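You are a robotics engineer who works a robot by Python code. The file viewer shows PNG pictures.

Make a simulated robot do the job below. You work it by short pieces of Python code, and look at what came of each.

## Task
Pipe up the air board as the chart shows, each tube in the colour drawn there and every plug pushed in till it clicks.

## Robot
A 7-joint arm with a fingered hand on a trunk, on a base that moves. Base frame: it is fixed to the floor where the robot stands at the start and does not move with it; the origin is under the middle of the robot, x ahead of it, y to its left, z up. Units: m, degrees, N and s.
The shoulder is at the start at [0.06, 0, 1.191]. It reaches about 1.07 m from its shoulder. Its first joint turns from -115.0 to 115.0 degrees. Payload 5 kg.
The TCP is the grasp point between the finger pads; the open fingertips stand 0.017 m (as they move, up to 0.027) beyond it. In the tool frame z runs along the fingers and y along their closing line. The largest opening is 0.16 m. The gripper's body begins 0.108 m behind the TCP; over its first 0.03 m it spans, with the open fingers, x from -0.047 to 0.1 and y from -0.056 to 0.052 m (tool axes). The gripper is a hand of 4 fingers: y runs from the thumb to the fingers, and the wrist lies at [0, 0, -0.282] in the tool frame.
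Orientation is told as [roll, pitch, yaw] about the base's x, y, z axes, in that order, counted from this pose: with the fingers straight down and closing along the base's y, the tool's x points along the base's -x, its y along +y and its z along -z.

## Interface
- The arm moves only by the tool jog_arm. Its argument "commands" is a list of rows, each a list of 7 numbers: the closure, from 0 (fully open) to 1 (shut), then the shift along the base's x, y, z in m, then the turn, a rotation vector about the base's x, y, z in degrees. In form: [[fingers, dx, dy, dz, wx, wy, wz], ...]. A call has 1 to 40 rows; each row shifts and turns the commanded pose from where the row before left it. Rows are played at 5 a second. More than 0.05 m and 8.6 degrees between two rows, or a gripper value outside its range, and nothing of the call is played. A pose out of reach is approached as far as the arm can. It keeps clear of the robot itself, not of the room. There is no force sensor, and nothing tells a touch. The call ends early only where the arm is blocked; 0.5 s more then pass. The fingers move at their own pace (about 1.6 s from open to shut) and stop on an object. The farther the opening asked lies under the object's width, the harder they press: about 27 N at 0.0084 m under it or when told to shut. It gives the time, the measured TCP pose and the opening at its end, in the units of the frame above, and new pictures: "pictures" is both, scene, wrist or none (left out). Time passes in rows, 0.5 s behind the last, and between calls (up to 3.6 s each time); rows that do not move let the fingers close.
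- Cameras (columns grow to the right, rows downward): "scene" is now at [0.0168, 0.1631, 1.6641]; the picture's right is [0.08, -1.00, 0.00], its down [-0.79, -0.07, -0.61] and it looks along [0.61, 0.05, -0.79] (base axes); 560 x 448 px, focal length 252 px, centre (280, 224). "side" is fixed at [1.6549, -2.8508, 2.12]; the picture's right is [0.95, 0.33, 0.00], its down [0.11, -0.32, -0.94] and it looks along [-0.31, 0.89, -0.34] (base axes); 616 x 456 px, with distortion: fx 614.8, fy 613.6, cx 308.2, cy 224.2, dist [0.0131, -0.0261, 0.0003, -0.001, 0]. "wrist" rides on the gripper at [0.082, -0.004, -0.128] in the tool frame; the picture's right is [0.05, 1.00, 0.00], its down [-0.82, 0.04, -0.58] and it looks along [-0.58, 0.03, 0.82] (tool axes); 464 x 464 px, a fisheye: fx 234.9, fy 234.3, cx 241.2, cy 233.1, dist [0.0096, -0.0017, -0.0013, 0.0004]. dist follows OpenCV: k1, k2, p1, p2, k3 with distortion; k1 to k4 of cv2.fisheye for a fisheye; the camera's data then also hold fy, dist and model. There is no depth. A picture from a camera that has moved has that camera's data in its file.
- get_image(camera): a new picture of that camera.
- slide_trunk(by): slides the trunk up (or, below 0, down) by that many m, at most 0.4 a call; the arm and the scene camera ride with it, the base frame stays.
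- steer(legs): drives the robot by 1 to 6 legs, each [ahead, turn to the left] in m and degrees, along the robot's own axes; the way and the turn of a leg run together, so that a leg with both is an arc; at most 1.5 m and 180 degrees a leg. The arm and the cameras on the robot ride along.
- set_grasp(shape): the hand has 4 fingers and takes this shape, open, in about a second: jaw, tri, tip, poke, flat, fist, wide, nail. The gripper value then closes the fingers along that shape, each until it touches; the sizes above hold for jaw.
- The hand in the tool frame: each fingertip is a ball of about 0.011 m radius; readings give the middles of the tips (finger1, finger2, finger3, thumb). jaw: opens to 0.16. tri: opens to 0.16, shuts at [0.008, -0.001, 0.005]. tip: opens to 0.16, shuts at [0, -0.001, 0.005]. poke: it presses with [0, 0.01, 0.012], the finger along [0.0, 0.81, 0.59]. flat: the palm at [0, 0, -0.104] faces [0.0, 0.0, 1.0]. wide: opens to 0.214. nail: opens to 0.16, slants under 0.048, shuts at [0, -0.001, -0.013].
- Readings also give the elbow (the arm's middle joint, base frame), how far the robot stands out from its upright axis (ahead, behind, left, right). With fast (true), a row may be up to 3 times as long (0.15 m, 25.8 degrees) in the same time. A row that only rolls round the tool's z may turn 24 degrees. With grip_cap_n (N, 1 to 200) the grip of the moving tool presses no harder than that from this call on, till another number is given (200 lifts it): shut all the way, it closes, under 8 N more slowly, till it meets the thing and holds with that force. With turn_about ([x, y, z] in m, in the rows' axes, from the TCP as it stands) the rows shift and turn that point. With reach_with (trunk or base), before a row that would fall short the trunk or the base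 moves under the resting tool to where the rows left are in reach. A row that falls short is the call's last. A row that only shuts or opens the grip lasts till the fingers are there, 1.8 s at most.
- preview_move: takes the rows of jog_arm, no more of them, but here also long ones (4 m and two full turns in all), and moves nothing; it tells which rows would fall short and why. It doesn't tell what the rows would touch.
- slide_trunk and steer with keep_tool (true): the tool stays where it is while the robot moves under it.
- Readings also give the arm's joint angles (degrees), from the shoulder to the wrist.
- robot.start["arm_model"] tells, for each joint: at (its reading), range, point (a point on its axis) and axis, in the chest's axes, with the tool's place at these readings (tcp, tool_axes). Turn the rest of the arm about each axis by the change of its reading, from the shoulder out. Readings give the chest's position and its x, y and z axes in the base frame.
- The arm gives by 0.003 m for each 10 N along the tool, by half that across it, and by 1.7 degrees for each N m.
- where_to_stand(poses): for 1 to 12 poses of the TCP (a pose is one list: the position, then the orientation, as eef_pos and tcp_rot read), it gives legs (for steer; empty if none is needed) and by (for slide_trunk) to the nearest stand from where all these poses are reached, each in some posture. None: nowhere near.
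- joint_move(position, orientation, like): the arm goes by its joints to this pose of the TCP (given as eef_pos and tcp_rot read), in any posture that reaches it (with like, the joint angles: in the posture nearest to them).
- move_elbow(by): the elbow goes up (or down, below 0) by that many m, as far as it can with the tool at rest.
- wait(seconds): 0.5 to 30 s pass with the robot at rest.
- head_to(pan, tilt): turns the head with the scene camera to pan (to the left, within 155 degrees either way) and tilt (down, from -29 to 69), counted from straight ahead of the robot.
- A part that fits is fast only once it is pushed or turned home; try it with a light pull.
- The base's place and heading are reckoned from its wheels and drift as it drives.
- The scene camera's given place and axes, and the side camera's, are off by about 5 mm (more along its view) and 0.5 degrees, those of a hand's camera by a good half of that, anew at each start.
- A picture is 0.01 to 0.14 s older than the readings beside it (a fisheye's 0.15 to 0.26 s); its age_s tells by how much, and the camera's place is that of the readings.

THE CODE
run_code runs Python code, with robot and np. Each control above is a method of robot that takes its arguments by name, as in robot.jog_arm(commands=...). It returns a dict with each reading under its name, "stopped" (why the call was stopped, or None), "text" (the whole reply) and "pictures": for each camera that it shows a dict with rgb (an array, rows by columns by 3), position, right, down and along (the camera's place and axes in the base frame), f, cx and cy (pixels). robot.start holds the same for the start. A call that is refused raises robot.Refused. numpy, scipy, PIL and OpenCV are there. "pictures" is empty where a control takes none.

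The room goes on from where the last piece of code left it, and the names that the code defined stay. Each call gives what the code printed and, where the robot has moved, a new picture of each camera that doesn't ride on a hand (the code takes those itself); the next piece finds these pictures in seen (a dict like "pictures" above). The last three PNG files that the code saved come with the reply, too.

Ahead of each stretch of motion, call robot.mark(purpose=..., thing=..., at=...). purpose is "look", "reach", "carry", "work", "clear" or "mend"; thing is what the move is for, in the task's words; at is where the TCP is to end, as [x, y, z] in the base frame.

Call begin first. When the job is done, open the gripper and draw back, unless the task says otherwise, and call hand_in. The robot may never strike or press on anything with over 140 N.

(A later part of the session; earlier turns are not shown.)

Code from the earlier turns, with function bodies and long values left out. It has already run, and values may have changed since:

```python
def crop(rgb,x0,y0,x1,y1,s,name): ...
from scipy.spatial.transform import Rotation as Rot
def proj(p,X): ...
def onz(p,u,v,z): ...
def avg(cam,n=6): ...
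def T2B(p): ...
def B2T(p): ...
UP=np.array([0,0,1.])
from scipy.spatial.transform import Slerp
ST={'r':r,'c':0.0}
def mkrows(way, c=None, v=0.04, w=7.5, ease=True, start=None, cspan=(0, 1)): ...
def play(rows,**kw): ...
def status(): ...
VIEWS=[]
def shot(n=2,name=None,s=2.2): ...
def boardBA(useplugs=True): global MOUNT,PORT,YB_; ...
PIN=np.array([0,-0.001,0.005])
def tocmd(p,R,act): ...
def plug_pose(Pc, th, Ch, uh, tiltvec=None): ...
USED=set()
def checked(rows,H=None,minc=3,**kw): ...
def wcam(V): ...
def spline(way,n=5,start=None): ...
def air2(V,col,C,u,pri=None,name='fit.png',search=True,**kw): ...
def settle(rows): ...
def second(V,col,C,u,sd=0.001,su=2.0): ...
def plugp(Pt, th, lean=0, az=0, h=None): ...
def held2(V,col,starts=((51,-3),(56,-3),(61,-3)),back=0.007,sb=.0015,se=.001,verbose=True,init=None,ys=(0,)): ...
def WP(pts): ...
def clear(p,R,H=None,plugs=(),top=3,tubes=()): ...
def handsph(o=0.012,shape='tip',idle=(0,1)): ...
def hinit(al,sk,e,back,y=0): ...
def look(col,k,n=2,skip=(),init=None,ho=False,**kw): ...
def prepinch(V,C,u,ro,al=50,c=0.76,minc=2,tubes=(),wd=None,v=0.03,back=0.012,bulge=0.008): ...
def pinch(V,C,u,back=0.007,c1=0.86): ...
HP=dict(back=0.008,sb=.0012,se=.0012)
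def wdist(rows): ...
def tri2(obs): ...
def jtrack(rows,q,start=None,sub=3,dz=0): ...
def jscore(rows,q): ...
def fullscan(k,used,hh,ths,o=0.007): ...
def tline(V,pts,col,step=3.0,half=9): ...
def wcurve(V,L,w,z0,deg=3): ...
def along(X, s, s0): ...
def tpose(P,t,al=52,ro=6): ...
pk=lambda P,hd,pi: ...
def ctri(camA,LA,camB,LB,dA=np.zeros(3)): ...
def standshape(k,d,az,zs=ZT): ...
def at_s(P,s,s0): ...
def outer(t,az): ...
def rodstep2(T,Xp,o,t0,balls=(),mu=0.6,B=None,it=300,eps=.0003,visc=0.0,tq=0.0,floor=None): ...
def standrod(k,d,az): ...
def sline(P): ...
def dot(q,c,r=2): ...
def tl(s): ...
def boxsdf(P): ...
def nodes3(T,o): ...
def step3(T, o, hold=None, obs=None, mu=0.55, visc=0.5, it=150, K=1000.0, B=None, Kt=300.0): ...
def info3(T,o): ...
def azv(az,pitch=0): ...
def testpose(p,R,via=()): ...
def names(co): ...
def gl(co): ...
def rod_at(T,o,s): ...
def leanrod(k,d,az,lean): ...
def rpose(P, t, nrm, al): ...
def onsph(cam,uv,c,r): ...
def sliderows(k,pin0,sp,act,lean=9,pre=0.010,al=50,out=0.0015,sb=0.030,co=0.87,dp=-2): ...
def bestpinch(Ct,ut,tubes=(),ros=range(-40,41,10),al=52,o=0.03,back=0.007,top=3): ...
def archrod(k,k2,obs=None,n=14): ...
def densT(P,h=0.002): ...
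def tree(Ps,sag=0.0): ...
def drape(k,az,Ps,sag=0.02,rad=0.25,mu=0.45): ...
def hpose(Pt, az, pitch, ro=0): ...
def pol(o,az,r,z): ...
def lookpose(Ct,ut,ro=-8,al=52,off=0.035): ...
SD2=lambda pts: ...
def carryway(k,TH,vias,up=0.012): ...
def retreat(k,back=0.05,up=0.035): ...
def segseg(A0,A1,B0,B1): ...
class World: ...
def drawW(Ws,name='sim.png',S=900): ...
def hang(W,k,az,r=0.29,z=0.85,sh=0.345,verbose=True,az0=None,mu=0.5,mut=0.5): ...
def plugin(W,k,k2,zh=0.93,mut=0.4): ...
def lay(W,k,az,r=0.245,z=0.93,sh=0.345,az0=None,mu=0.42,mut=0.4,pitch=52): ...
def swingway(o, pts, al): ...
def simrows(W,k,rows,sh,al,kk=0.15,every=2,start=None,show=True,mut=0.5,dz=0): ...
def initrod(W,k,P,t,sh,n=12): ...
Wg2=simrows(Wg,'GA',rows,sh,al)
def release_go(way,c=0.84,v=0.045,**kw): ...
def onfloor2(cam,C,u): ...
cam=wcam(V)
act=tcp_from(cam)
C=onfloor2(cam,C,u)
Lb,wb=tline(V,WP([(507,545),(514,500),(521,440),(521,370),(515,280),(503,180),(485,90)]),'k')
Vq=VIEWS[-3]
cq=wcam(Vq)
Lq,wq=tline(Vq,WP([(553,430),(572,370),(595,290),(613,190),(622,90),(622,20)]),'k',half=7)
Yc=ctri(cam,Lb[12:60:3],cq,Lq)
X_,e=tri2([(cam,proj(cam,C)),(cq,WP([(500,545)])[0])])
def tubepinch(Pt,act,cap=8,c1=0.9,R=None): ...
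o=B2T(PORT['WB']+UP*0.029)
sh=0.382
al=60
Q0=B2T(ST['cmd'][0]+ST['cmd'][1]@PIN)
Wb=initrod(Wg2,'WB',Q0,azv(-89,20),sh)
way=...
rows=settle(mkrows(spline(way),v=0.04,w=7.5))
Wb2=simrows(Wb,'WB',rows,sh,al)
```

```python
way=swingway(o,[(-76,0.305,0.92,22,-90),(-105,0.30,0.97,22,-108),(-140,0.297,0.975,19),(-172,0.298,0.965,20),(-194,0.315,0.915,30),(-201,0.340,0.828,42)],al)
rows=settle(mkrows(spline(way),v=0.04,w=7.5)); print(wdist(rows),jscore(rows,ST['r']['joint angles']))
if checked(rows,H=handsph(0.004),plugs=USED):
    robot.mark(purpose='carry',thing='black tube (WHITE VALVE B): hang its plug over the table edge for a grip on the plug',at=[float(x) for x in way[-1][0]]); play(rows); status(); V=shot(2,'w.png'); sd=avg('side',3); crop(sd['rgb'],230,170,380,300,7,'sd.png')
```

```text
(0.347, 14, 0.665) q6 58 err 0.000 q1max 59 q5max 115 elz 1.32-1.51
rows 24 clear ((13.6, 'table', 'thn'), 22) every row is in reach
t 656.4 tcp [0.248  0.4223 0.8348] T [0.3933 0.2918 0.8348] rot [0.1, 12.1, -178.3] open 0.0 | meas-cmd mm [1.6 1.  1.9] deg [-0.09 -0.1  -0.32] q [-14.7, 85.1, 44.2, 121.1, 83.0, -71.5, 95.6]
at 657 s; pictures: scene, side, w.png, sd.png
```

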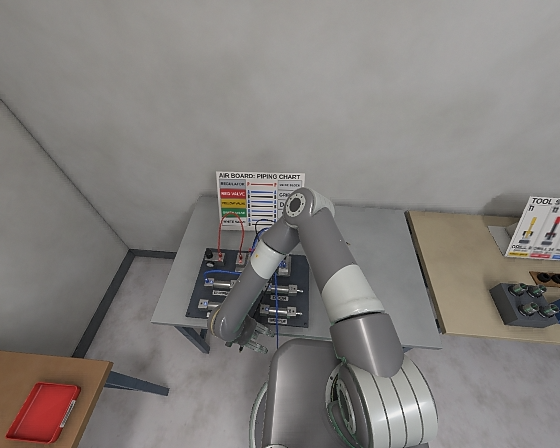

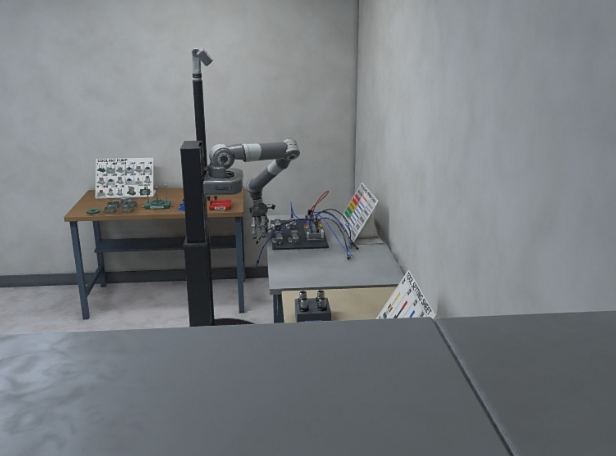

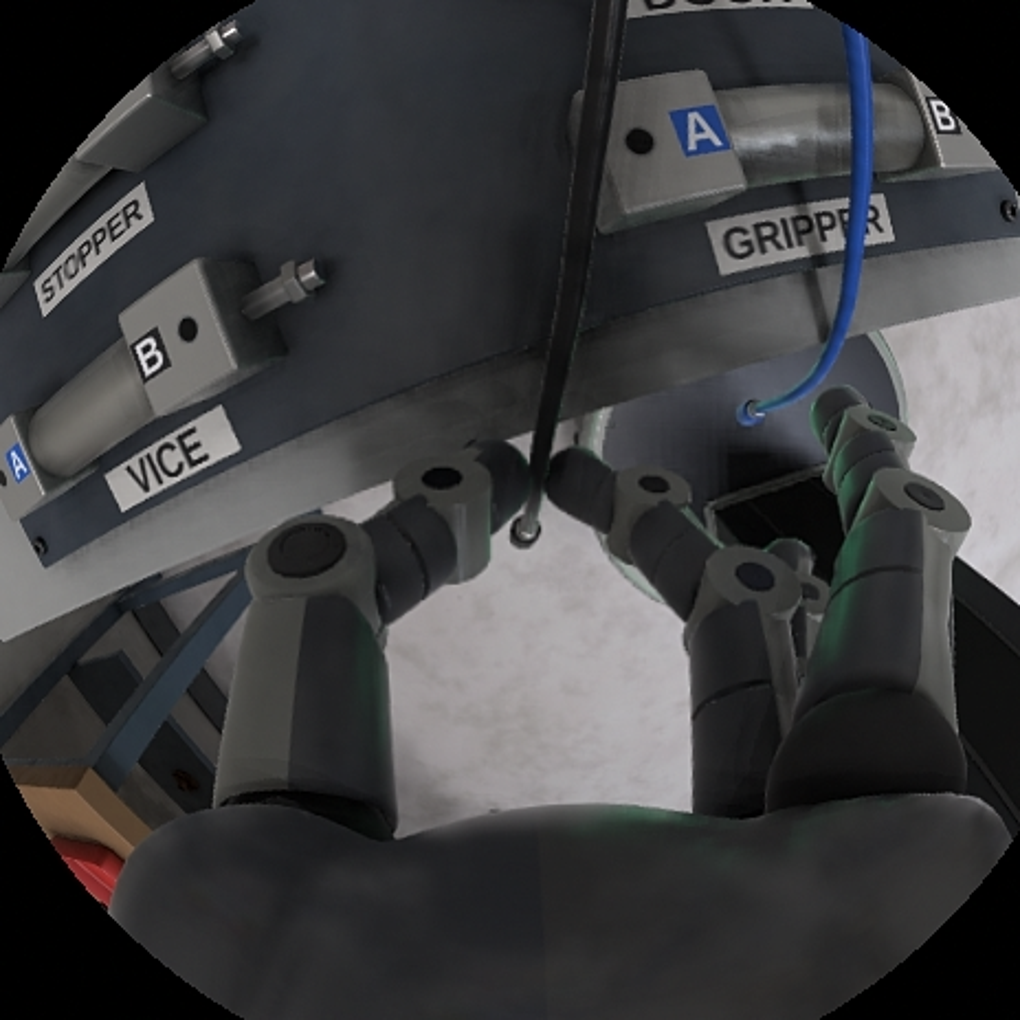

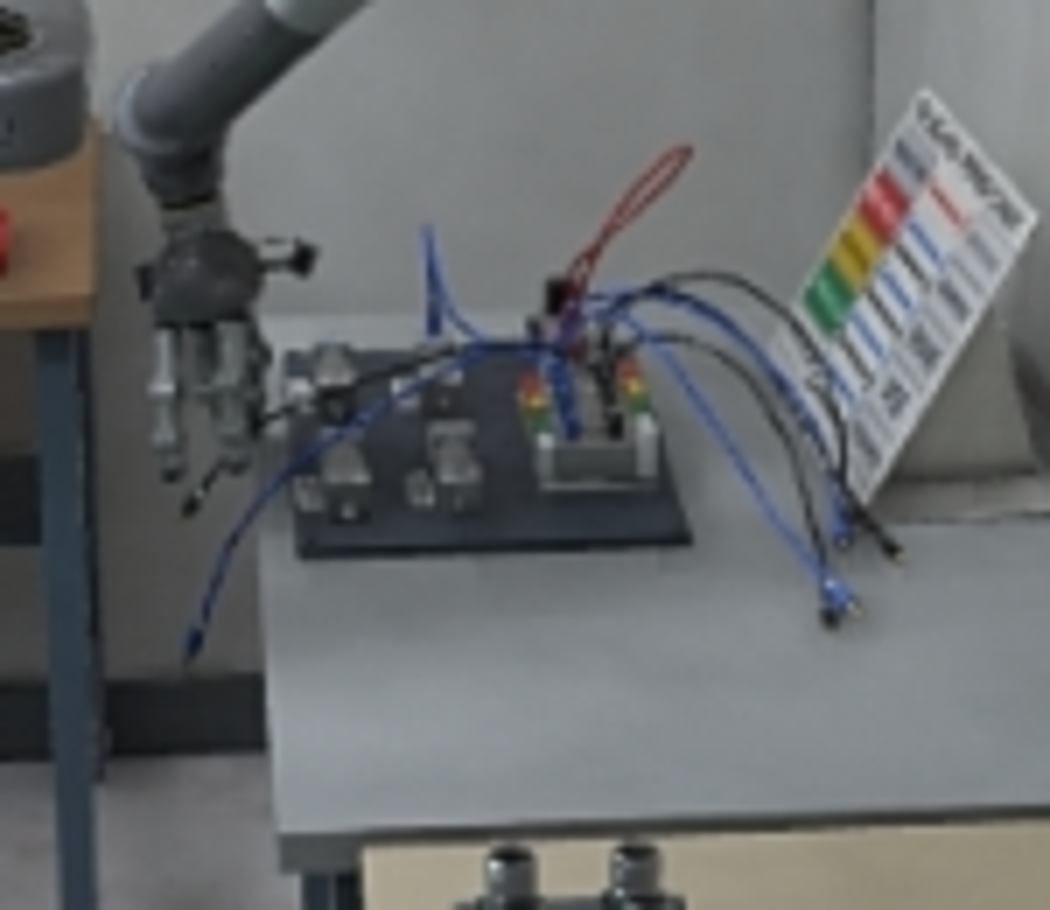

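```python
def tolook(Ce,ue,ro,thing,tubes=(),off=0.034,c=0.79,al=52):
    p,R=lookpose(Ce,ue,ro,al,off); p0,Ra=ST['cmd']; out=T2B(ue*[1,1,0]); out/=np.linalg.norm(out)
    rows=[[0.88]+list(map(float,out*0.003))+[0,0,0]]; st=(p0+rows[0][1:4],Ra); c0=ST['c']; ST['c']=0.88; pm=(p0+p)/2+out*0.008+UP*0.006
    rows+=settle(mkrows(spline([(pm,Slerp([0,1],Rot.from_matrix([Ra,R]))(0.3).as_matrix()),(p,R)],start=st),c=c,v=0.022,w=6,start=st,cspan=(0,.4))); ST['c']=c0
    if checked(rows,plugs=USED,tubes=tubes):
        robot.mark(purpose='reach',thing=thing,at=[float(x) for x in p+R[:,2]*off]); play(rows); status(); robot.get_image(camera='wrist'); return shot(3,'w.png')
V=tolook((0.36,0.302,0.745),azv(157,53),-2,'black tube plug (WHITE VALVE B to STOPPER B)'); sd=avg('side',3); crop(sd['rgb'],230,170,380,300,7,'sd.png')
```

```text
rows 6 clear ((10.4, 'table', 'thn'), 1) every row is in reach
t 658.0 tcp [0.21   0.4175 0.7888] T [0.3564 0.3023 0.7888] rot [-1.1, 14.8, -178.9] open 0.0342 | meas-cmd mm [2.5 0.9 0.6] deg [-0.15  0.21 -0.21] q [-22.5, 91.8, 41.6, 117.1, 79.1, -75.7, 106.1]
at 658 s; pictures: scene, side, w.png, sd.png
```

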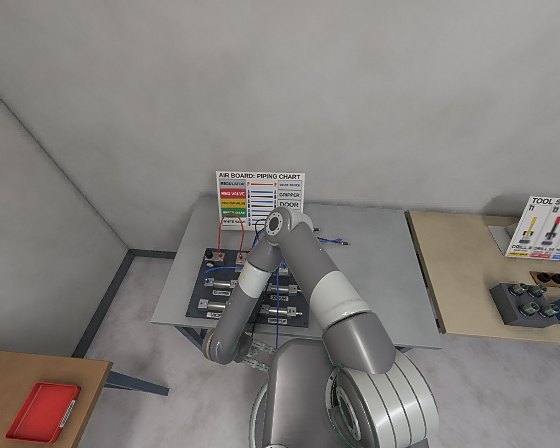

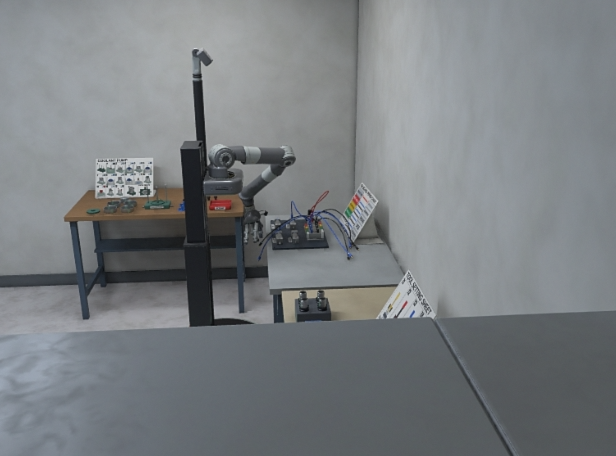

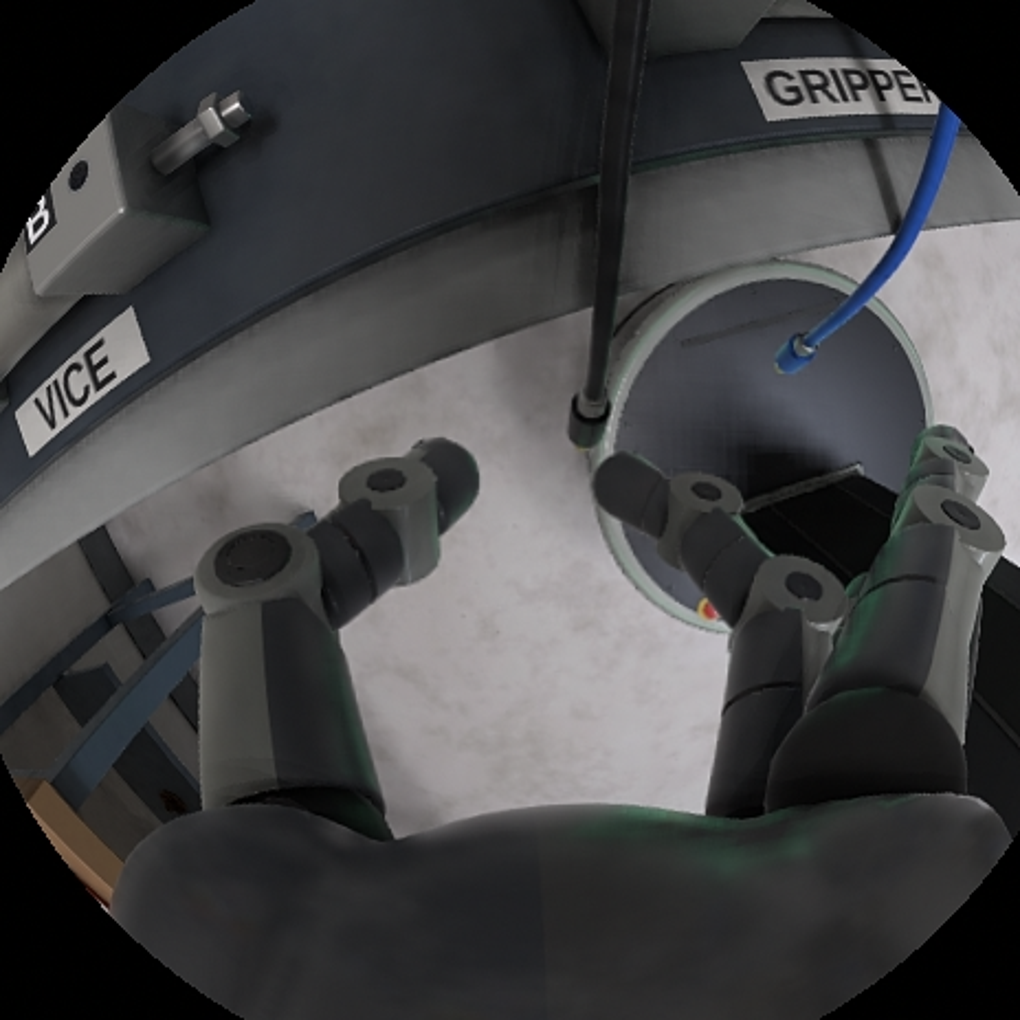

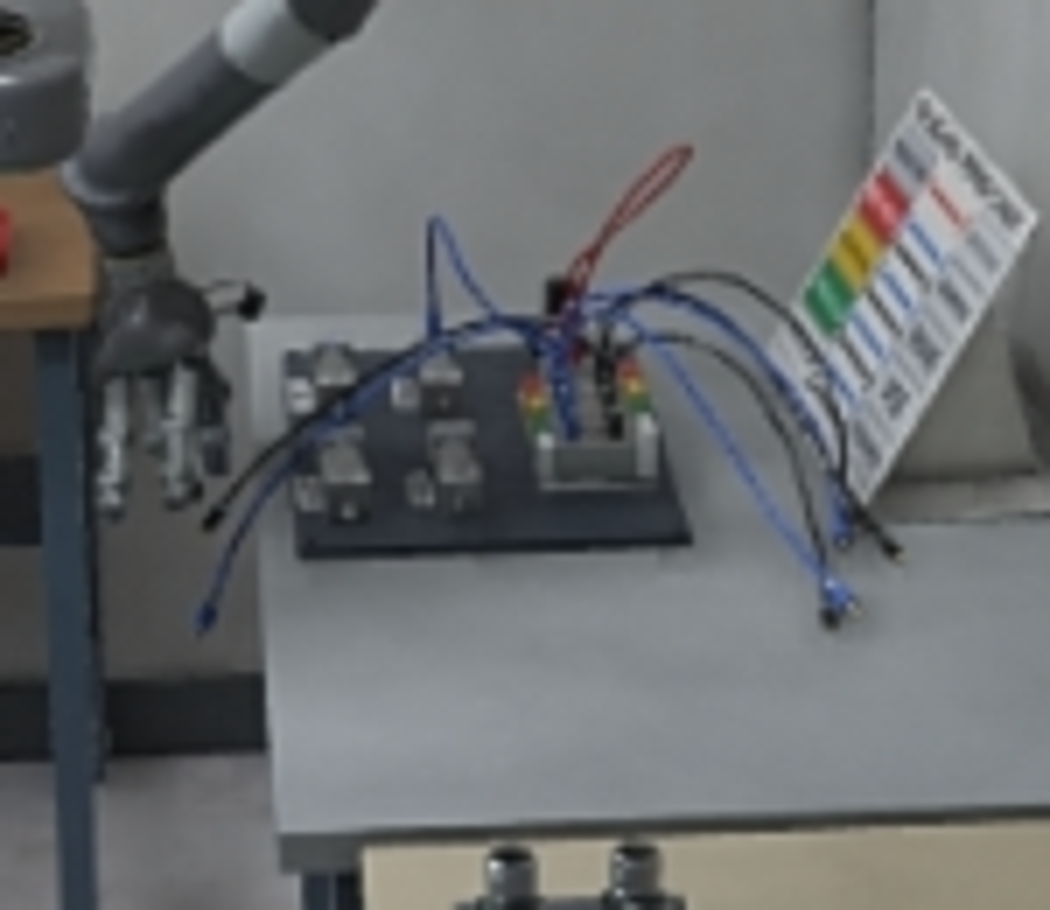

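```python
cam=wcam(V); X_,e=tri2([(cam,WP([(588,421)])[0]),(sd,SD2([(212,518)])[0])]); print(B2T(X_),e)
C,u=air2(V,'k',X_,T2B(azv(162,53)))
Xg,e=tri2([(cam,WP([(794,357)])[0]),(sd,SD2([(206,617)])[0])]); print('GA',B2T(Xg),e)
GAT=[('GA',T2B(densT(np.array([[0.45,0.182,0.86],[0.40,0.181,0.80],B2T(Xg)+[0.02,0,0.04],B2T(Xg),B2T(Xg)-[0.01,0,0.022]]),0.004)))]
print(bestpinch(B2T(C),B2T(u),tubes=GAT,ros=range(-20,31,5),top=5,o=0.026))
```

```text
[0.3631 0.2805 0.7491] [[0.3, 1.1], [0.1, 0.0]]
air: T [0.3645 0.2803 0.7497] head 184.2 pitch 52.2 score 61 rms 0.44 n 95 [0.5 0.3 2.2 0.4 0.6]
air2: T [0.3651 0.2803 0.7515] head 183.9 pitch 55.1 cost 509 n 669 dist 0.1850
GA [0.3557 0.1713 0.7001] [[-0.1, -0.4], [-0.1, -0.0]]
[((9.9, 'table', 'thk1'), 5, 0.497), ((5.8, 'GA', 'f10'), 0, 0.482), ((3.9, 'table', 'thk2'), 10, 0.512), ((-2.4, 'table', 'thk2'), 15, 0.528), ((-2.5, 'GA', 'f10'), -5, 0.469)]
at 658 s; pictures: fit.png
```

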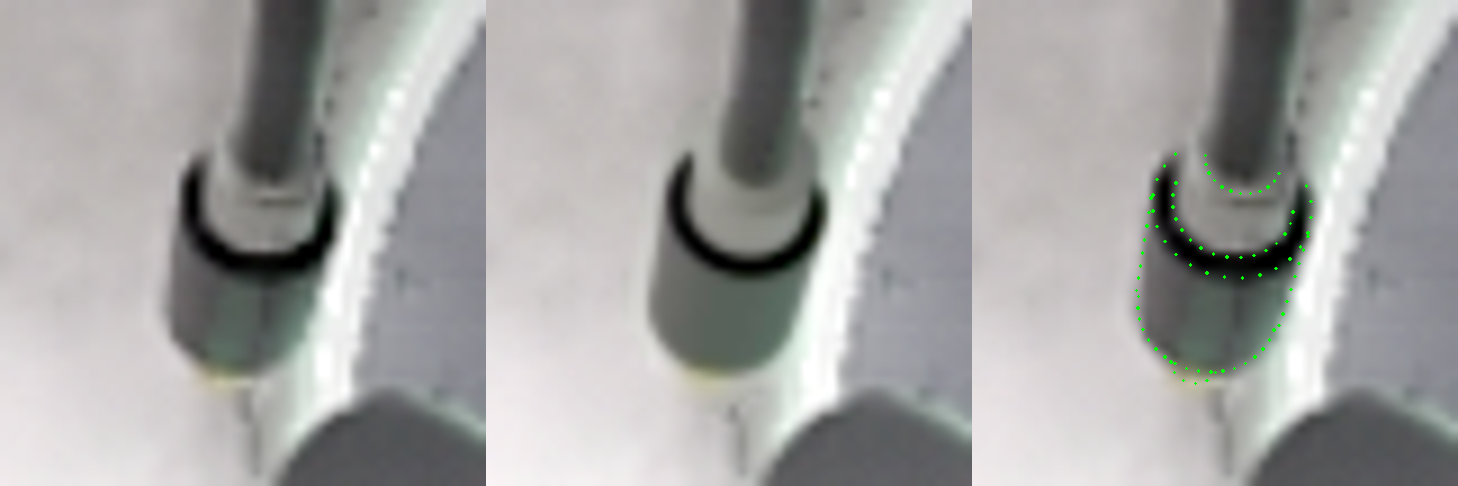

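```python
C=onz(cam,*proj(cam,C),0.7500); u=u+T2B(azv(161,52.2)); u/=np.linalg.norm(u)
V=prepinch(V,C,u,3,al=49,c=0.81,bulge=0.003,v=0.02,back=0.010,tubes=GAT,minc=0); C,u=second(V,'k',C,u)
```

```text
at pinch [(5.8, 'table', 'thk1'), (8.1, 'GA', 'f10'), (29.3, 'plate', 'thk2')]
rows 4 clear ((9.4, 'table', 'thk1'), 2) every row is in reach
t 659.2 tcp [0.2296 0.3993 0.7639] T [0.3674 0.2778 0.7639] rot [1.6, 12.7, -177.7] open 0.0316 | meas-cmd mm [ 0.4 -0.1  0.7] deg [ 0.05 -0.09  0.13] q [-19.1, 93.4, 39.0, 115.1, 77.5, -70.9, 99.4]
in tool: alpha 49.3 skew -0.1 | e 1.1 back 10.0 y -0.0
air: T [0.3636 0.2817 0.7506] head 183.3 pitch 53.8 score 55 rms 0.51 n 87 [0.1 0.1 0.3 0.4 0.4]
air2: T [0.3658 0.2811 0.7558] head 184.5 pitch 55.1 cost 616 n 642 dist 0.1606
in tool: alpha 47.8 skew 0.2 | e -1.9 back 4.9 y -1.0
air2: T [0.3641 0.2816 0.7513] head 183.7 pitch 54.8 cost 761 n 613 dist 0.1654
in tool: alpha 48.1 skew -0.2 | e -0.8 back 9.6 y -0.9
at 659 s; pictures: scene, side, w.png, fit.png
```

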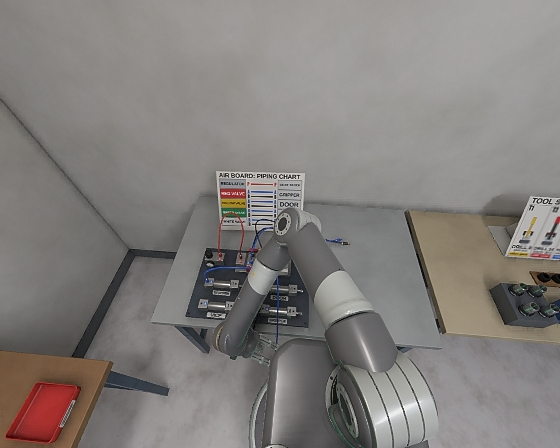

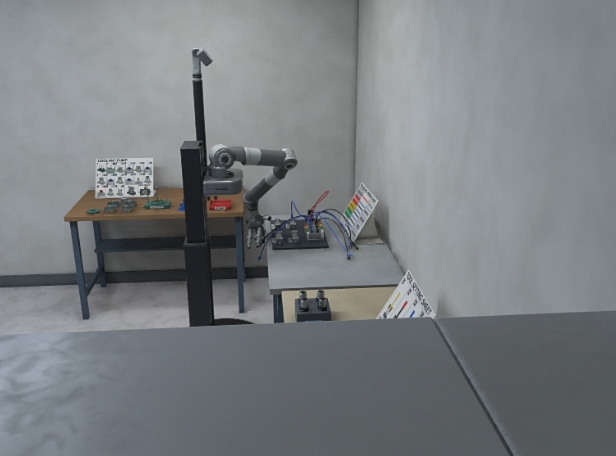

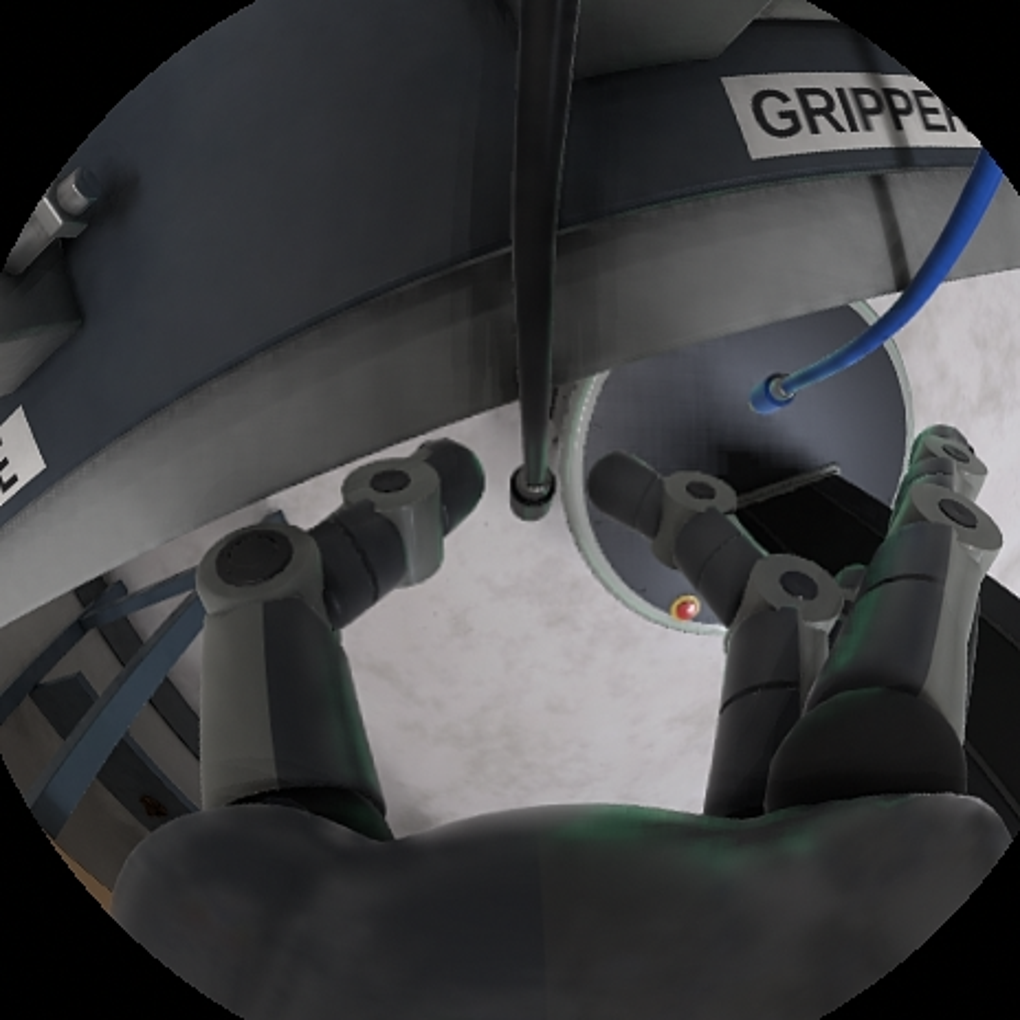

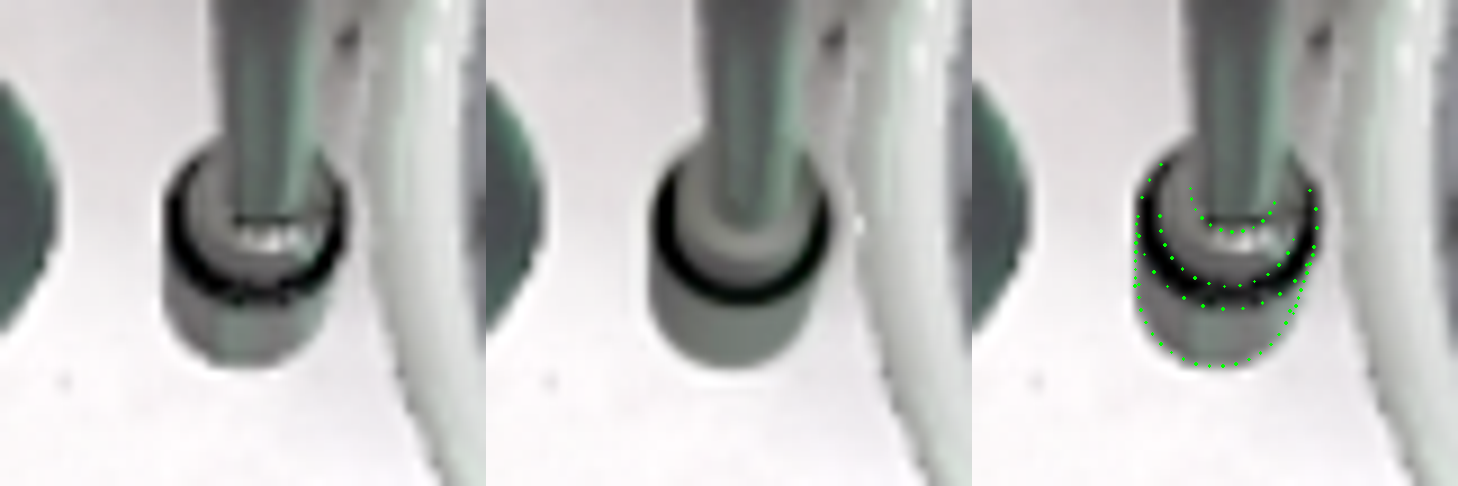

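```python
import inspect
print(HP); print(status())
```

```text
{'back': 0.008, 'sb': 0.0012, 'se': 0.0012}
t 659.2 tcp [0.2296 0.3993 0.7639] T [0.3674 0.2778 0.7639] rot [1.6, 12.7, -177.7] open 0.0316 | meas-cmd mm [ 0.4 -0.1  0.7] deg [ 0.05 -0.09  0.13] q [-19.1, 93.4, 39.0, 115.1, 77.5, -70.9, 99.4]
None
at 659 s; pictures: none, as the robot has not moved
```

```python
pinch(V,C,u); V=shot(3); h=held2(V,'k',init=hinit(52,-3,0,8,-2),**HP)
```

```text
t 660.8 tcp [0.23   0.4004 0.7622] T [0.3682 0.2787 0.7622] rot [1.6, 12.7, -177.7] open 0.015 | meas-cmd mm [3.  0.2 0.7] deg [ 0.05 -0.09  0.13] q [-18.8, 93.8, 39.6, 115.0, 77.8, -71.7, 99.3]
pad distance 30.2
   alpha 50.3 skew -1.8 e -0.3 back 7.8 y -2.0 tip [-24.9  -3.5  24.3] cost 329 449
at 661 s; pictures: scene, side
```

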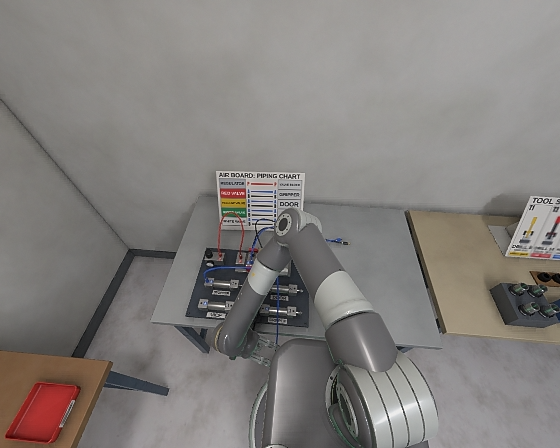

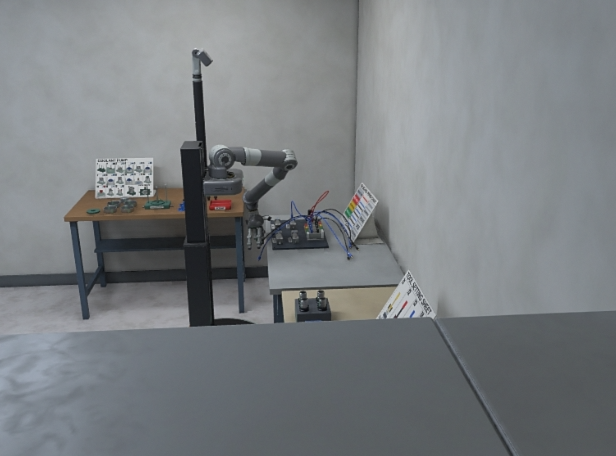

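```python
hh=hinit(54.5,-3,0,8,-2)
fullscan('stB',USED,hh,[-24,-28,-32,-35,-38,-42])
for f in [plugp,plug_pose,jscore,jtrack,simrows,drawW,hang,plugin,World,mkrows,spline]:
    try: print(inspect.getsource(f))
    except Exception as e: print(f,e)
crop(V['rgb'],0,0,464,464,2.2,'w.png')
```

```text
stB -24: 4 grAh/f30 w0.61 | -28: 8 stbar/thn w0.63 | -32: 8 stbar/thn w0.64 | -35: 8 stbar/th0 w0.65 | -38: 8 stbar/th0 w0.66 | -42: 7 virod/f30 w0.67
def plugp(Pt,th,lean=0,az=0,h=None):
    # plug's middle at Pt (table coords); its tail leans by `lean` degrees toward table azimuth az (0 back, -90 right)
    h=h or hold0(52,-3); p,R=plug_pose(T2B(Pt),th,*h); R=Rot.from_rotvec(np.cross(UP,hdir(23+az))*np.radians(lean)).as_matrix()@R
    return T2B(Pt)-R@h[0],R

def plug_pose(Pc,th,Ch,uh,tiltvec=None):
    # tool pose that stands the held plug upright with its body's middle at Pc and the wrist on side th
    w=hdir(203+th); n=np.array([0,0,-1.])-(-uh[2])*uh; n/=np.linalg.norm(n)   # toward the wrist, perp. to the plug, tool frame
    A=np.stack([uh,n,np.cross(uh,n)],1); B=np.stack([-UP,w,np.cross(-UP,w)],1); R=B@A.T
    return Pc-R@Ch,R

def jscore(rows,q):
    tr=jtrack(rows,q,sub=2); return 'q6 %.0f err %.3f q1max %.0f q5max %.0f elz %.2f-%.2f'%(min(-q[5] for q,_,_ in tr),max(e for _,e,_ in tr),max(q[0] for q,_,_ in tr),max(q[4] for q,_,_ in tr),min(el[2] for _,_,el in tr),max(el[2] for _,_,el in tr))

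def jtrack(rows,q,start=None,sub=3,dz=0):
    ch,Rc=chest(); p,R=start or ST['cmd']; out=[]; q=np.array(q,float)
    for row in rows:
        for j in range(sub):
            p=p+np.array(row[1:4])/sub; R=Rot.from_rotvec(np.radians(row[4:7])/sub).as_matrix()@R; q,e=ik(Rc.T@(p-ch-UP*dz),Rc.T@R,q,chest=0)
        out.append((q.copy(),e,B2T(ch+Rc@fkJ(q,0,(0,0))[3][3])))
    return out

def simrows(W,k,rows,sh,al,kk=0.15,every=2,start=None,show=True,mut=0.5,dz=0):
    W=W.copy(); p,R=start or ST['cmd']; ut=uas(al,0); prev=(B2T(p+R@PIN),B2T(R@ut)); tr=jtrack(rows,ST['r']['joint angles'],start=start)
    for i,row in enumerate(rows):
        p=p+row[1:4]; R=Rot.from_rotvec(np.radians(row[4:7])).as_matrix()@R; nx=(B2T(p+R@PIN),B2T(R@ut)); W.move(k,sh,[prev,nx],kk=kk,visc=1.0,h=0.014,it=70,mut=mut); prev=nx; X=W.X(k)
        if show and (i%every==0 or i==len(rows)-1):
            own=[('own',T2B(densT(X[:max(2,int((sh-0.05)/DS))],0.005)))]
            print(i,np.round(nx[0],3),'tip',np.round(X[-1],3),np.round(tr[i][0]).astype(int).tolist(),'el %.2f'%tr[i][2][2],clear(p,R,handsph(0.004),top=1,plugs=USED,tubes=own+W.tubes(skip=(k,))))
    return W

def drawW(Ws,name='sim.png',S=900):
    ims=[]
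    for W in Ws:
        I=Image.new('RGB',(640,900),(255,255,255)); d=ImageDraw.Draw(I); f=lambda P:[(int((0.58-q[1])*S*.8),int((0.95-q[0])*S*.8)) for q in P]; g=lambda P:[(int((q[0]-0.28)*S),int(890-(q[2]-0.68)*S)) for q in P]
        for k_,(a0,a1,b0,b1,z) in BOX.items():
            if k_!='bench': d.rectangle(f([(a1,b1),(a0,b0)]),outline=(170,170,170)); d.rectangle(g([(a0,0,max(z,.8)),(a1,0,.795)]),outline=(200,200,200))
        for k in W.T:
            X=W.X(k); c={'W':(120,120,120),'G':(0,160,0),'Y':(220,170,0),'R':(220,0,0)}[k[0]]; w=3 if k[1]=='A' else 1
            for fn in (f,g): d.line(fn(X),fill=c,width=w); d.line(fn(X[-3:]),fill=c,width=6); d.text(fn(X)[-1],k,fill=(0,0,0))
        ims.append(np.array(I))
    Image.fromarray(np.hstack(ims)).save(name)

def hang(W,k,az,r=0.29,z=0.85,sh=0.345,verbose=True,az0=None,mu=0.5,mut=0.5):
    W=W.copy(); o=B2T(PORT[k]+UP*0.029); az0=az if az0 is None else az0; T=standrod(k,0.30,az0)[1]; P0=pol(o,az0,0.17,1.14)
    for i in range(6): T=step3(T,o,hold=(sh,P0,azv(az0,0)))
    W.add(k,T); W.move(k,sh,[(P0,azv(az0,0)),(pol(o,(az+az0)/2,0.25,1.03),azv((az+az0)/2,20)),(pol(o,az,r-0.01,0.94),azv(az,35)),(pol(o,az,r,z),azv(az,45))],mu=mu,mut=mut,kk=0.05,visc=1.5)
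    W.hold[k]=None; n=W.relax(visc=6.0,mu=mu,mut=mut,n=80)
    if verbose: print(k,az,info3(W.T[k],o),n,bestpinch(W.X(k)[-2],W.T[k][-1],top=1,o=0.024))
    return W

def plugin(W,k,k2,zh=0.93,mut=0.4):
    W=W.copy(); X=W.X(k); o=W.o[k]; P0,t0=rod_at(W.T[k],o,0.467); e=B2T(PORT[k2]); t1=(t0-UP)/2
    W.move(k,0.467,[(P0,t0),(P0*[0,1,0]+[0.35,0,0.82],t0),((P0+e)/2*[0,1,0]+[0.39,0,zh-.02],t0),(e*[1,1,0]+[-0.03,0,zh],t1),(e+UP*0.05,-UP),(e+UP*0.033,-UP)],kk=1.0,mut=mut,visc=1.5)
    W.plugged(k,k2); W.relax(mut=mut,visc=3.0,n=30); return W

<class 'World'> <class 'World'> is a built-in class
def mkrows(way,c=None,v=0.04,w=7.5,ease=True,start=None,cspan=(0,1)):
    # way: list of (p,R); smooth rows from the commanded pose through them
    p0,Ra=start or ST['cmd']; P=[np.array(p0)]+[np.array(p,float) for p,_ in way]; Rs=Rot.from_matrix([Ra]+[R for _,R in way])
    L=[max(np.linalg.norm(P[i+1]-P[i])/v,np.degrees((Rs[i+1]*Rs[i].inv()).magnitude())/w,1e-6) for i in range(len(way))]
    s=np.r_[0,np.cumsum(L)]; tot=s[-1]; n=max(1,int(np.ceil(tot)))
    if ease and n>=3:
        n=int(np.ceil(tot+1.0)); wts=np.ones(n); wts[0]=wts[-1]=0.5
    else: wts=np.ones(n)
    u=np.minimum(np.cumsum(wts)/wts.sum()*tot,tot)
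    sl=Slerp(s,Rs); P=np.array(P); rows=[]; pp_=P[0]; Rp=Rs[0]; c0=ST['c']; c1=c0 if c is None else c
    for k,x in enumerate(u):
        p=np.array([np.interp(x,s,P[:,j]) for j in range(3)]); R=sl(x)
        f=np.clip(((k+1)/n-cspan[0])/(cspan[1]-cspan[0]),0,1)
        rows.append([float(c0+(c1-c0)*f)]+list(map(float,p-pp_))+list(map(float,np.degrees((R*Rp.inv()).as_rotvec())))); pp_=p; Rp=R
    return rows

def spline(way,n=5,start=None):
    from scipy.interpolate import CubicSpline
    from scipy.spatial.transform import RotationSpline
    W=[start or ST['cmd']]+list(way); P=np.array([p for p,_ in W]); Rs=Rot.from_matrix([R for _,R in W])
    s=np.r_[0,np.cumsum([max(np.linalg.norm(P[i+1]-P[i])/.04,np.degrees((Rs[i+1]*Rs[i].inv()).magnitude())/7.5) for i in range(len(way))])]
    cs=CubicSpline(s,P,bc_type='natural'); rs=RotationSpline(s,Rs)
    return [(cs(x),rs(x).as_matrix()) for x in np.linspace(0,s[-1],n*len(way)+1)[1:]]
at 661 s; pictures: w.png
```

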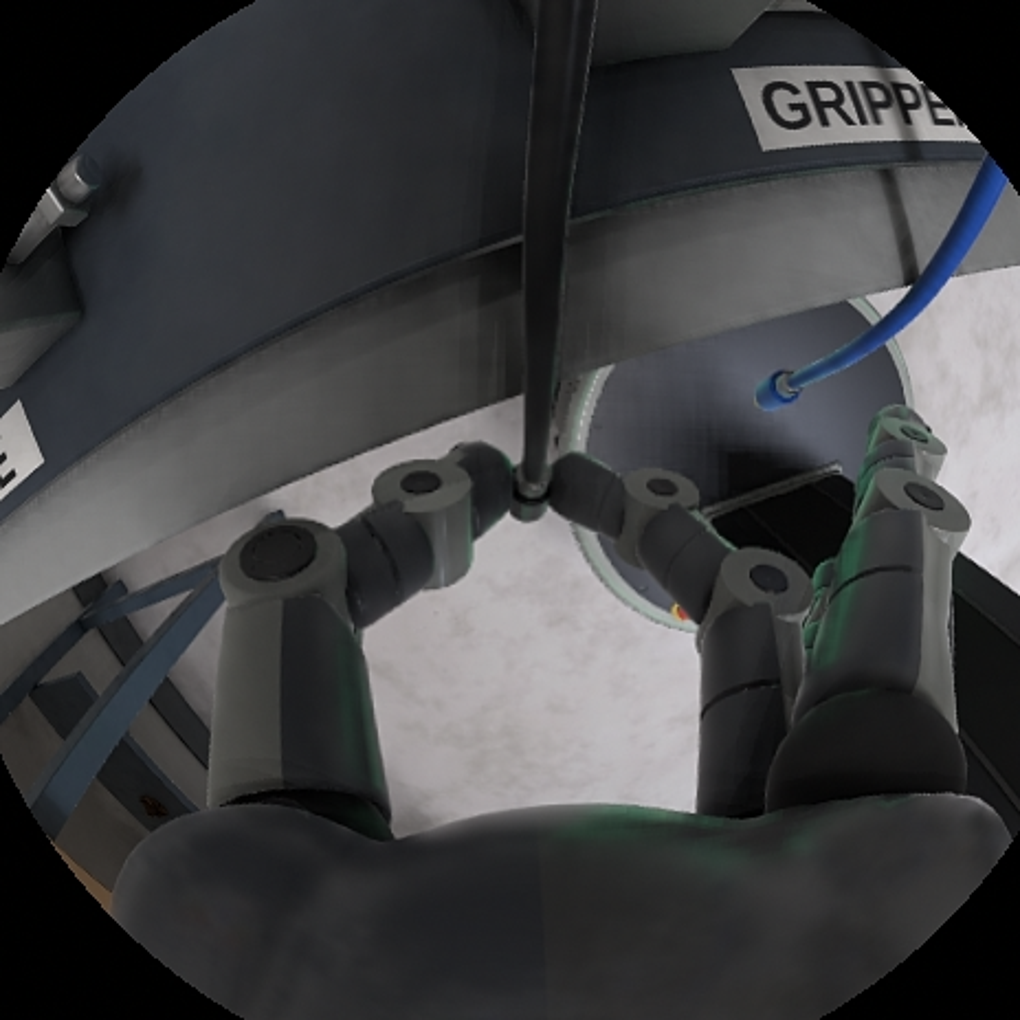

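```python
TH=-34
p,R=ST['cmd']; print(np.round(B2T(p+R@hh[0]),3),np.round(B2T(R@hh[1]),2),np.round(B2T(R[:,2]),2))
rows,pe=carryway('stB',TH,[(0.352,0.285,0.81,-22,30,-20),(0.385,0.315,0.89,-28,22,-20),(0.47,0.345,0.925,-32,10,-25),(0.55,0.365,0.918,-34,3,-30)])
print(jscore(rows,ST['r']['joint angles']),wdist(rows) if 'wdist' in globals() else '')
ok=checked(rows,H=handsph(0.008),plugs=USED); print(ok)
Wx=simrows(Wb2,'WB',rows,0.467,54,kk=1.0)
drawW([Wb2,Wx])
```

```text
[0.362 0.284 0.752] [-0.61  0.27 -0.74] [ 0.19 -0.1  -0.98]
q6 75 err 0.000 q1max -21 q5max 118 elz 1.32-1.44 (0.458, 2, 0.634)
rows 14 clear ((19.7, 'table', 'thk1'), 0) every row is in reach
True
0 [0.363 0.28  0.77 ] tip [0.344 0.286 0.745] [-21, 93, 40, 117, 79, -75, 103] el 1.32 [(14.1, 'GA', 'f10')]
2 [0.357 0.285 0.829] tip [0.342 0.288 0.801] [-32, 86, 41, 120, 92, -87, 113] el 1.37 [(35.6, 'table', 'thn')]
4 [0.378 0.306 0.885] tip [0.365 0.309 0.856] [-35, 80, 44, 118, 106, -91, 111] el 1.41 [(57.8, 'own', 'thk1')]
6 [0.426 0.329 0.92 ] tip [0.417 0.33  0.89 ] [-37, 76, 43, 111, 115, -97, 110] el 1.44 [(58.1, 'own', 'thk1')]
8 [0.485 0.347 0.934] tip [0.48  0.348 0.903] [-39, 76, 40, 103, 118, -101, 107] el 1.44 [(57.8, 'own', 'f1k2')]
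10 [0.546 0.362 0.927] tip [0.543 0.362 0.896] [-40, 79, 37, 92, 117, -104, 103] el 1.41 [(8.5, 'WA', 'thk2')]
12 [0.571 0.367 0.891] tip [0.57  0.366 0.86 ] [-42, 86, 34, 84, 115, -105, 102] el 1.37 [(22.8, 'WA', 'th2')]
13 [0.571 0.367 0.891] tip [0.57  0.366 0.86 ] [-42, 86, 34, 84, 115, -105, 102] el 1.37 [(22.6, 'WA', 'th2')]
at 661 s; pictures: scene, side, sim.png
```

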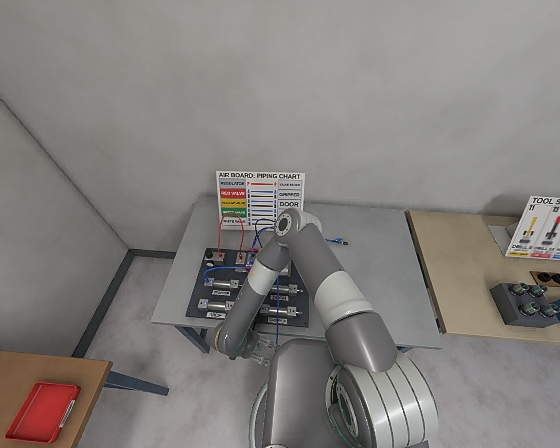

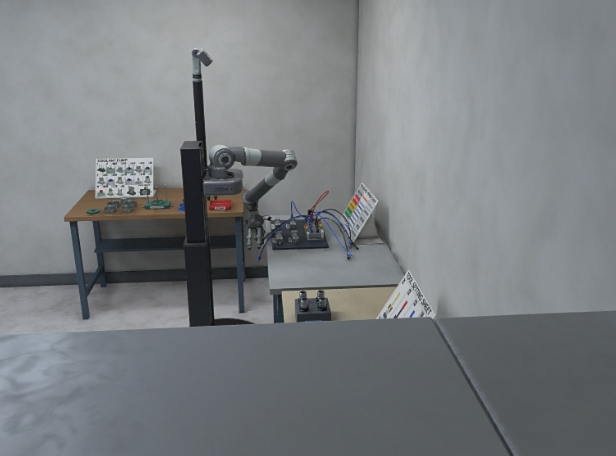

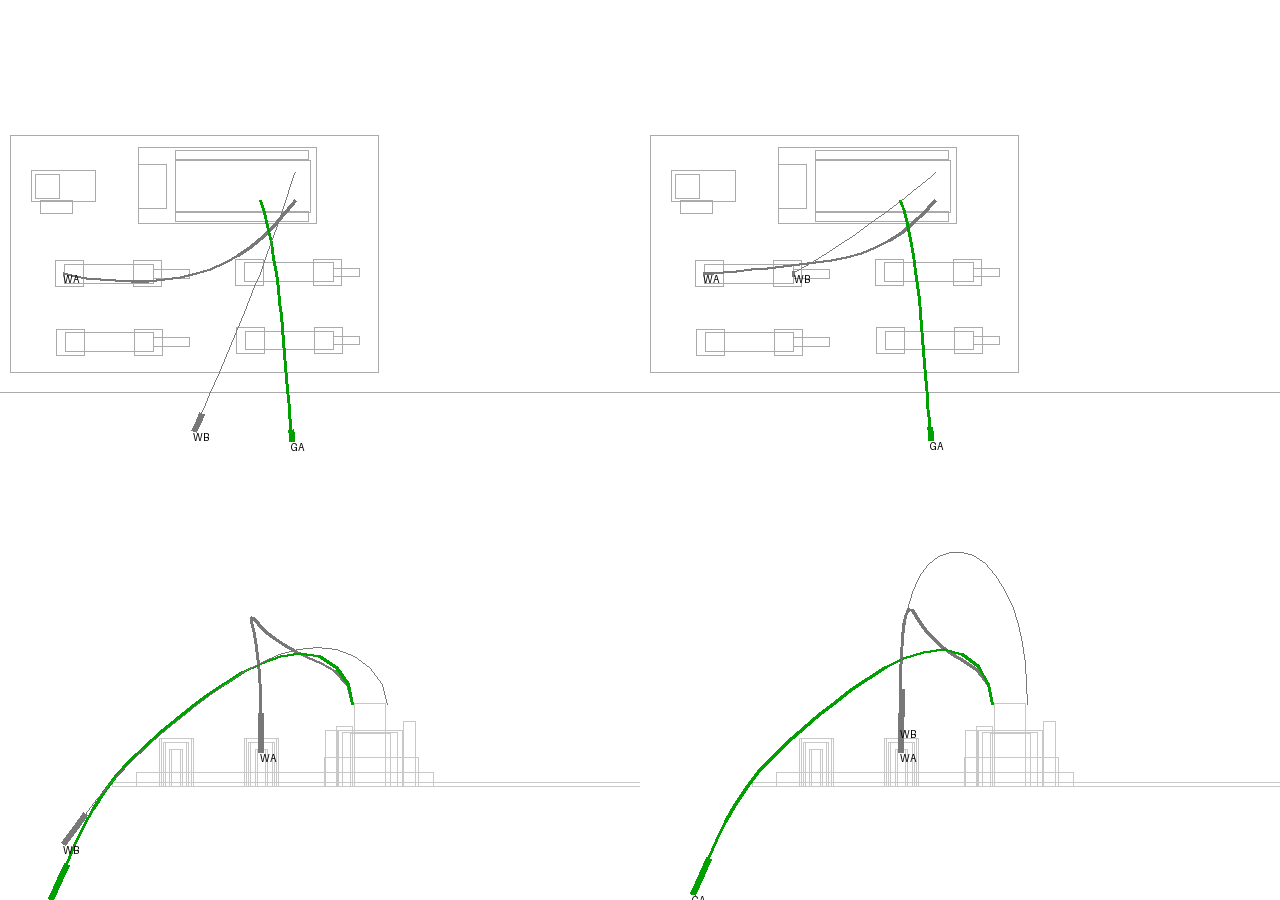

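```python
k='stB'; col='k'; thing='black tube from white valve B, to stopper B'
robot.mark(purpose='carry',thing=thing,at=[float(x) for x in pe]); play(rows); status()
V,h=look(col,k,init=hh)
```

```text
t 664.1 tcp [0.3792 0.5607 0.896 ] T [0.5681 0.368  0.896 ] rot [5.3, 54.3, 175.5] open 0.0146 | meas-cmd mm [1.4 0.2 1.8] deg [-0.08  0.1   0.05] q [-42.6, 84.8, 33.9, 84.4, 115.2, -104.1, 101.6]
loc {'viB': [-0.0, 0.0], 'doA': [-0.1, 0.1], 'doB': [0.2, -0.2]} dv [-0.87  0.85  0.69 -0.05 -0.12  0.01]
   alpha 48.3 skew 1.2 e -0.4 back 8.1 y -1.0 tip [-24.5  -0.8  25.3] cost 415 513
tip-hole (a,b,z) mm [ 2.2 -4.1 12.5] lean (a,b) deg [ 3.  -6.8]
tcp(vis)-cmd mm [1.4 0.4 0.3]
at 664 s; pictures: scene, side, w.png, fit.png
```

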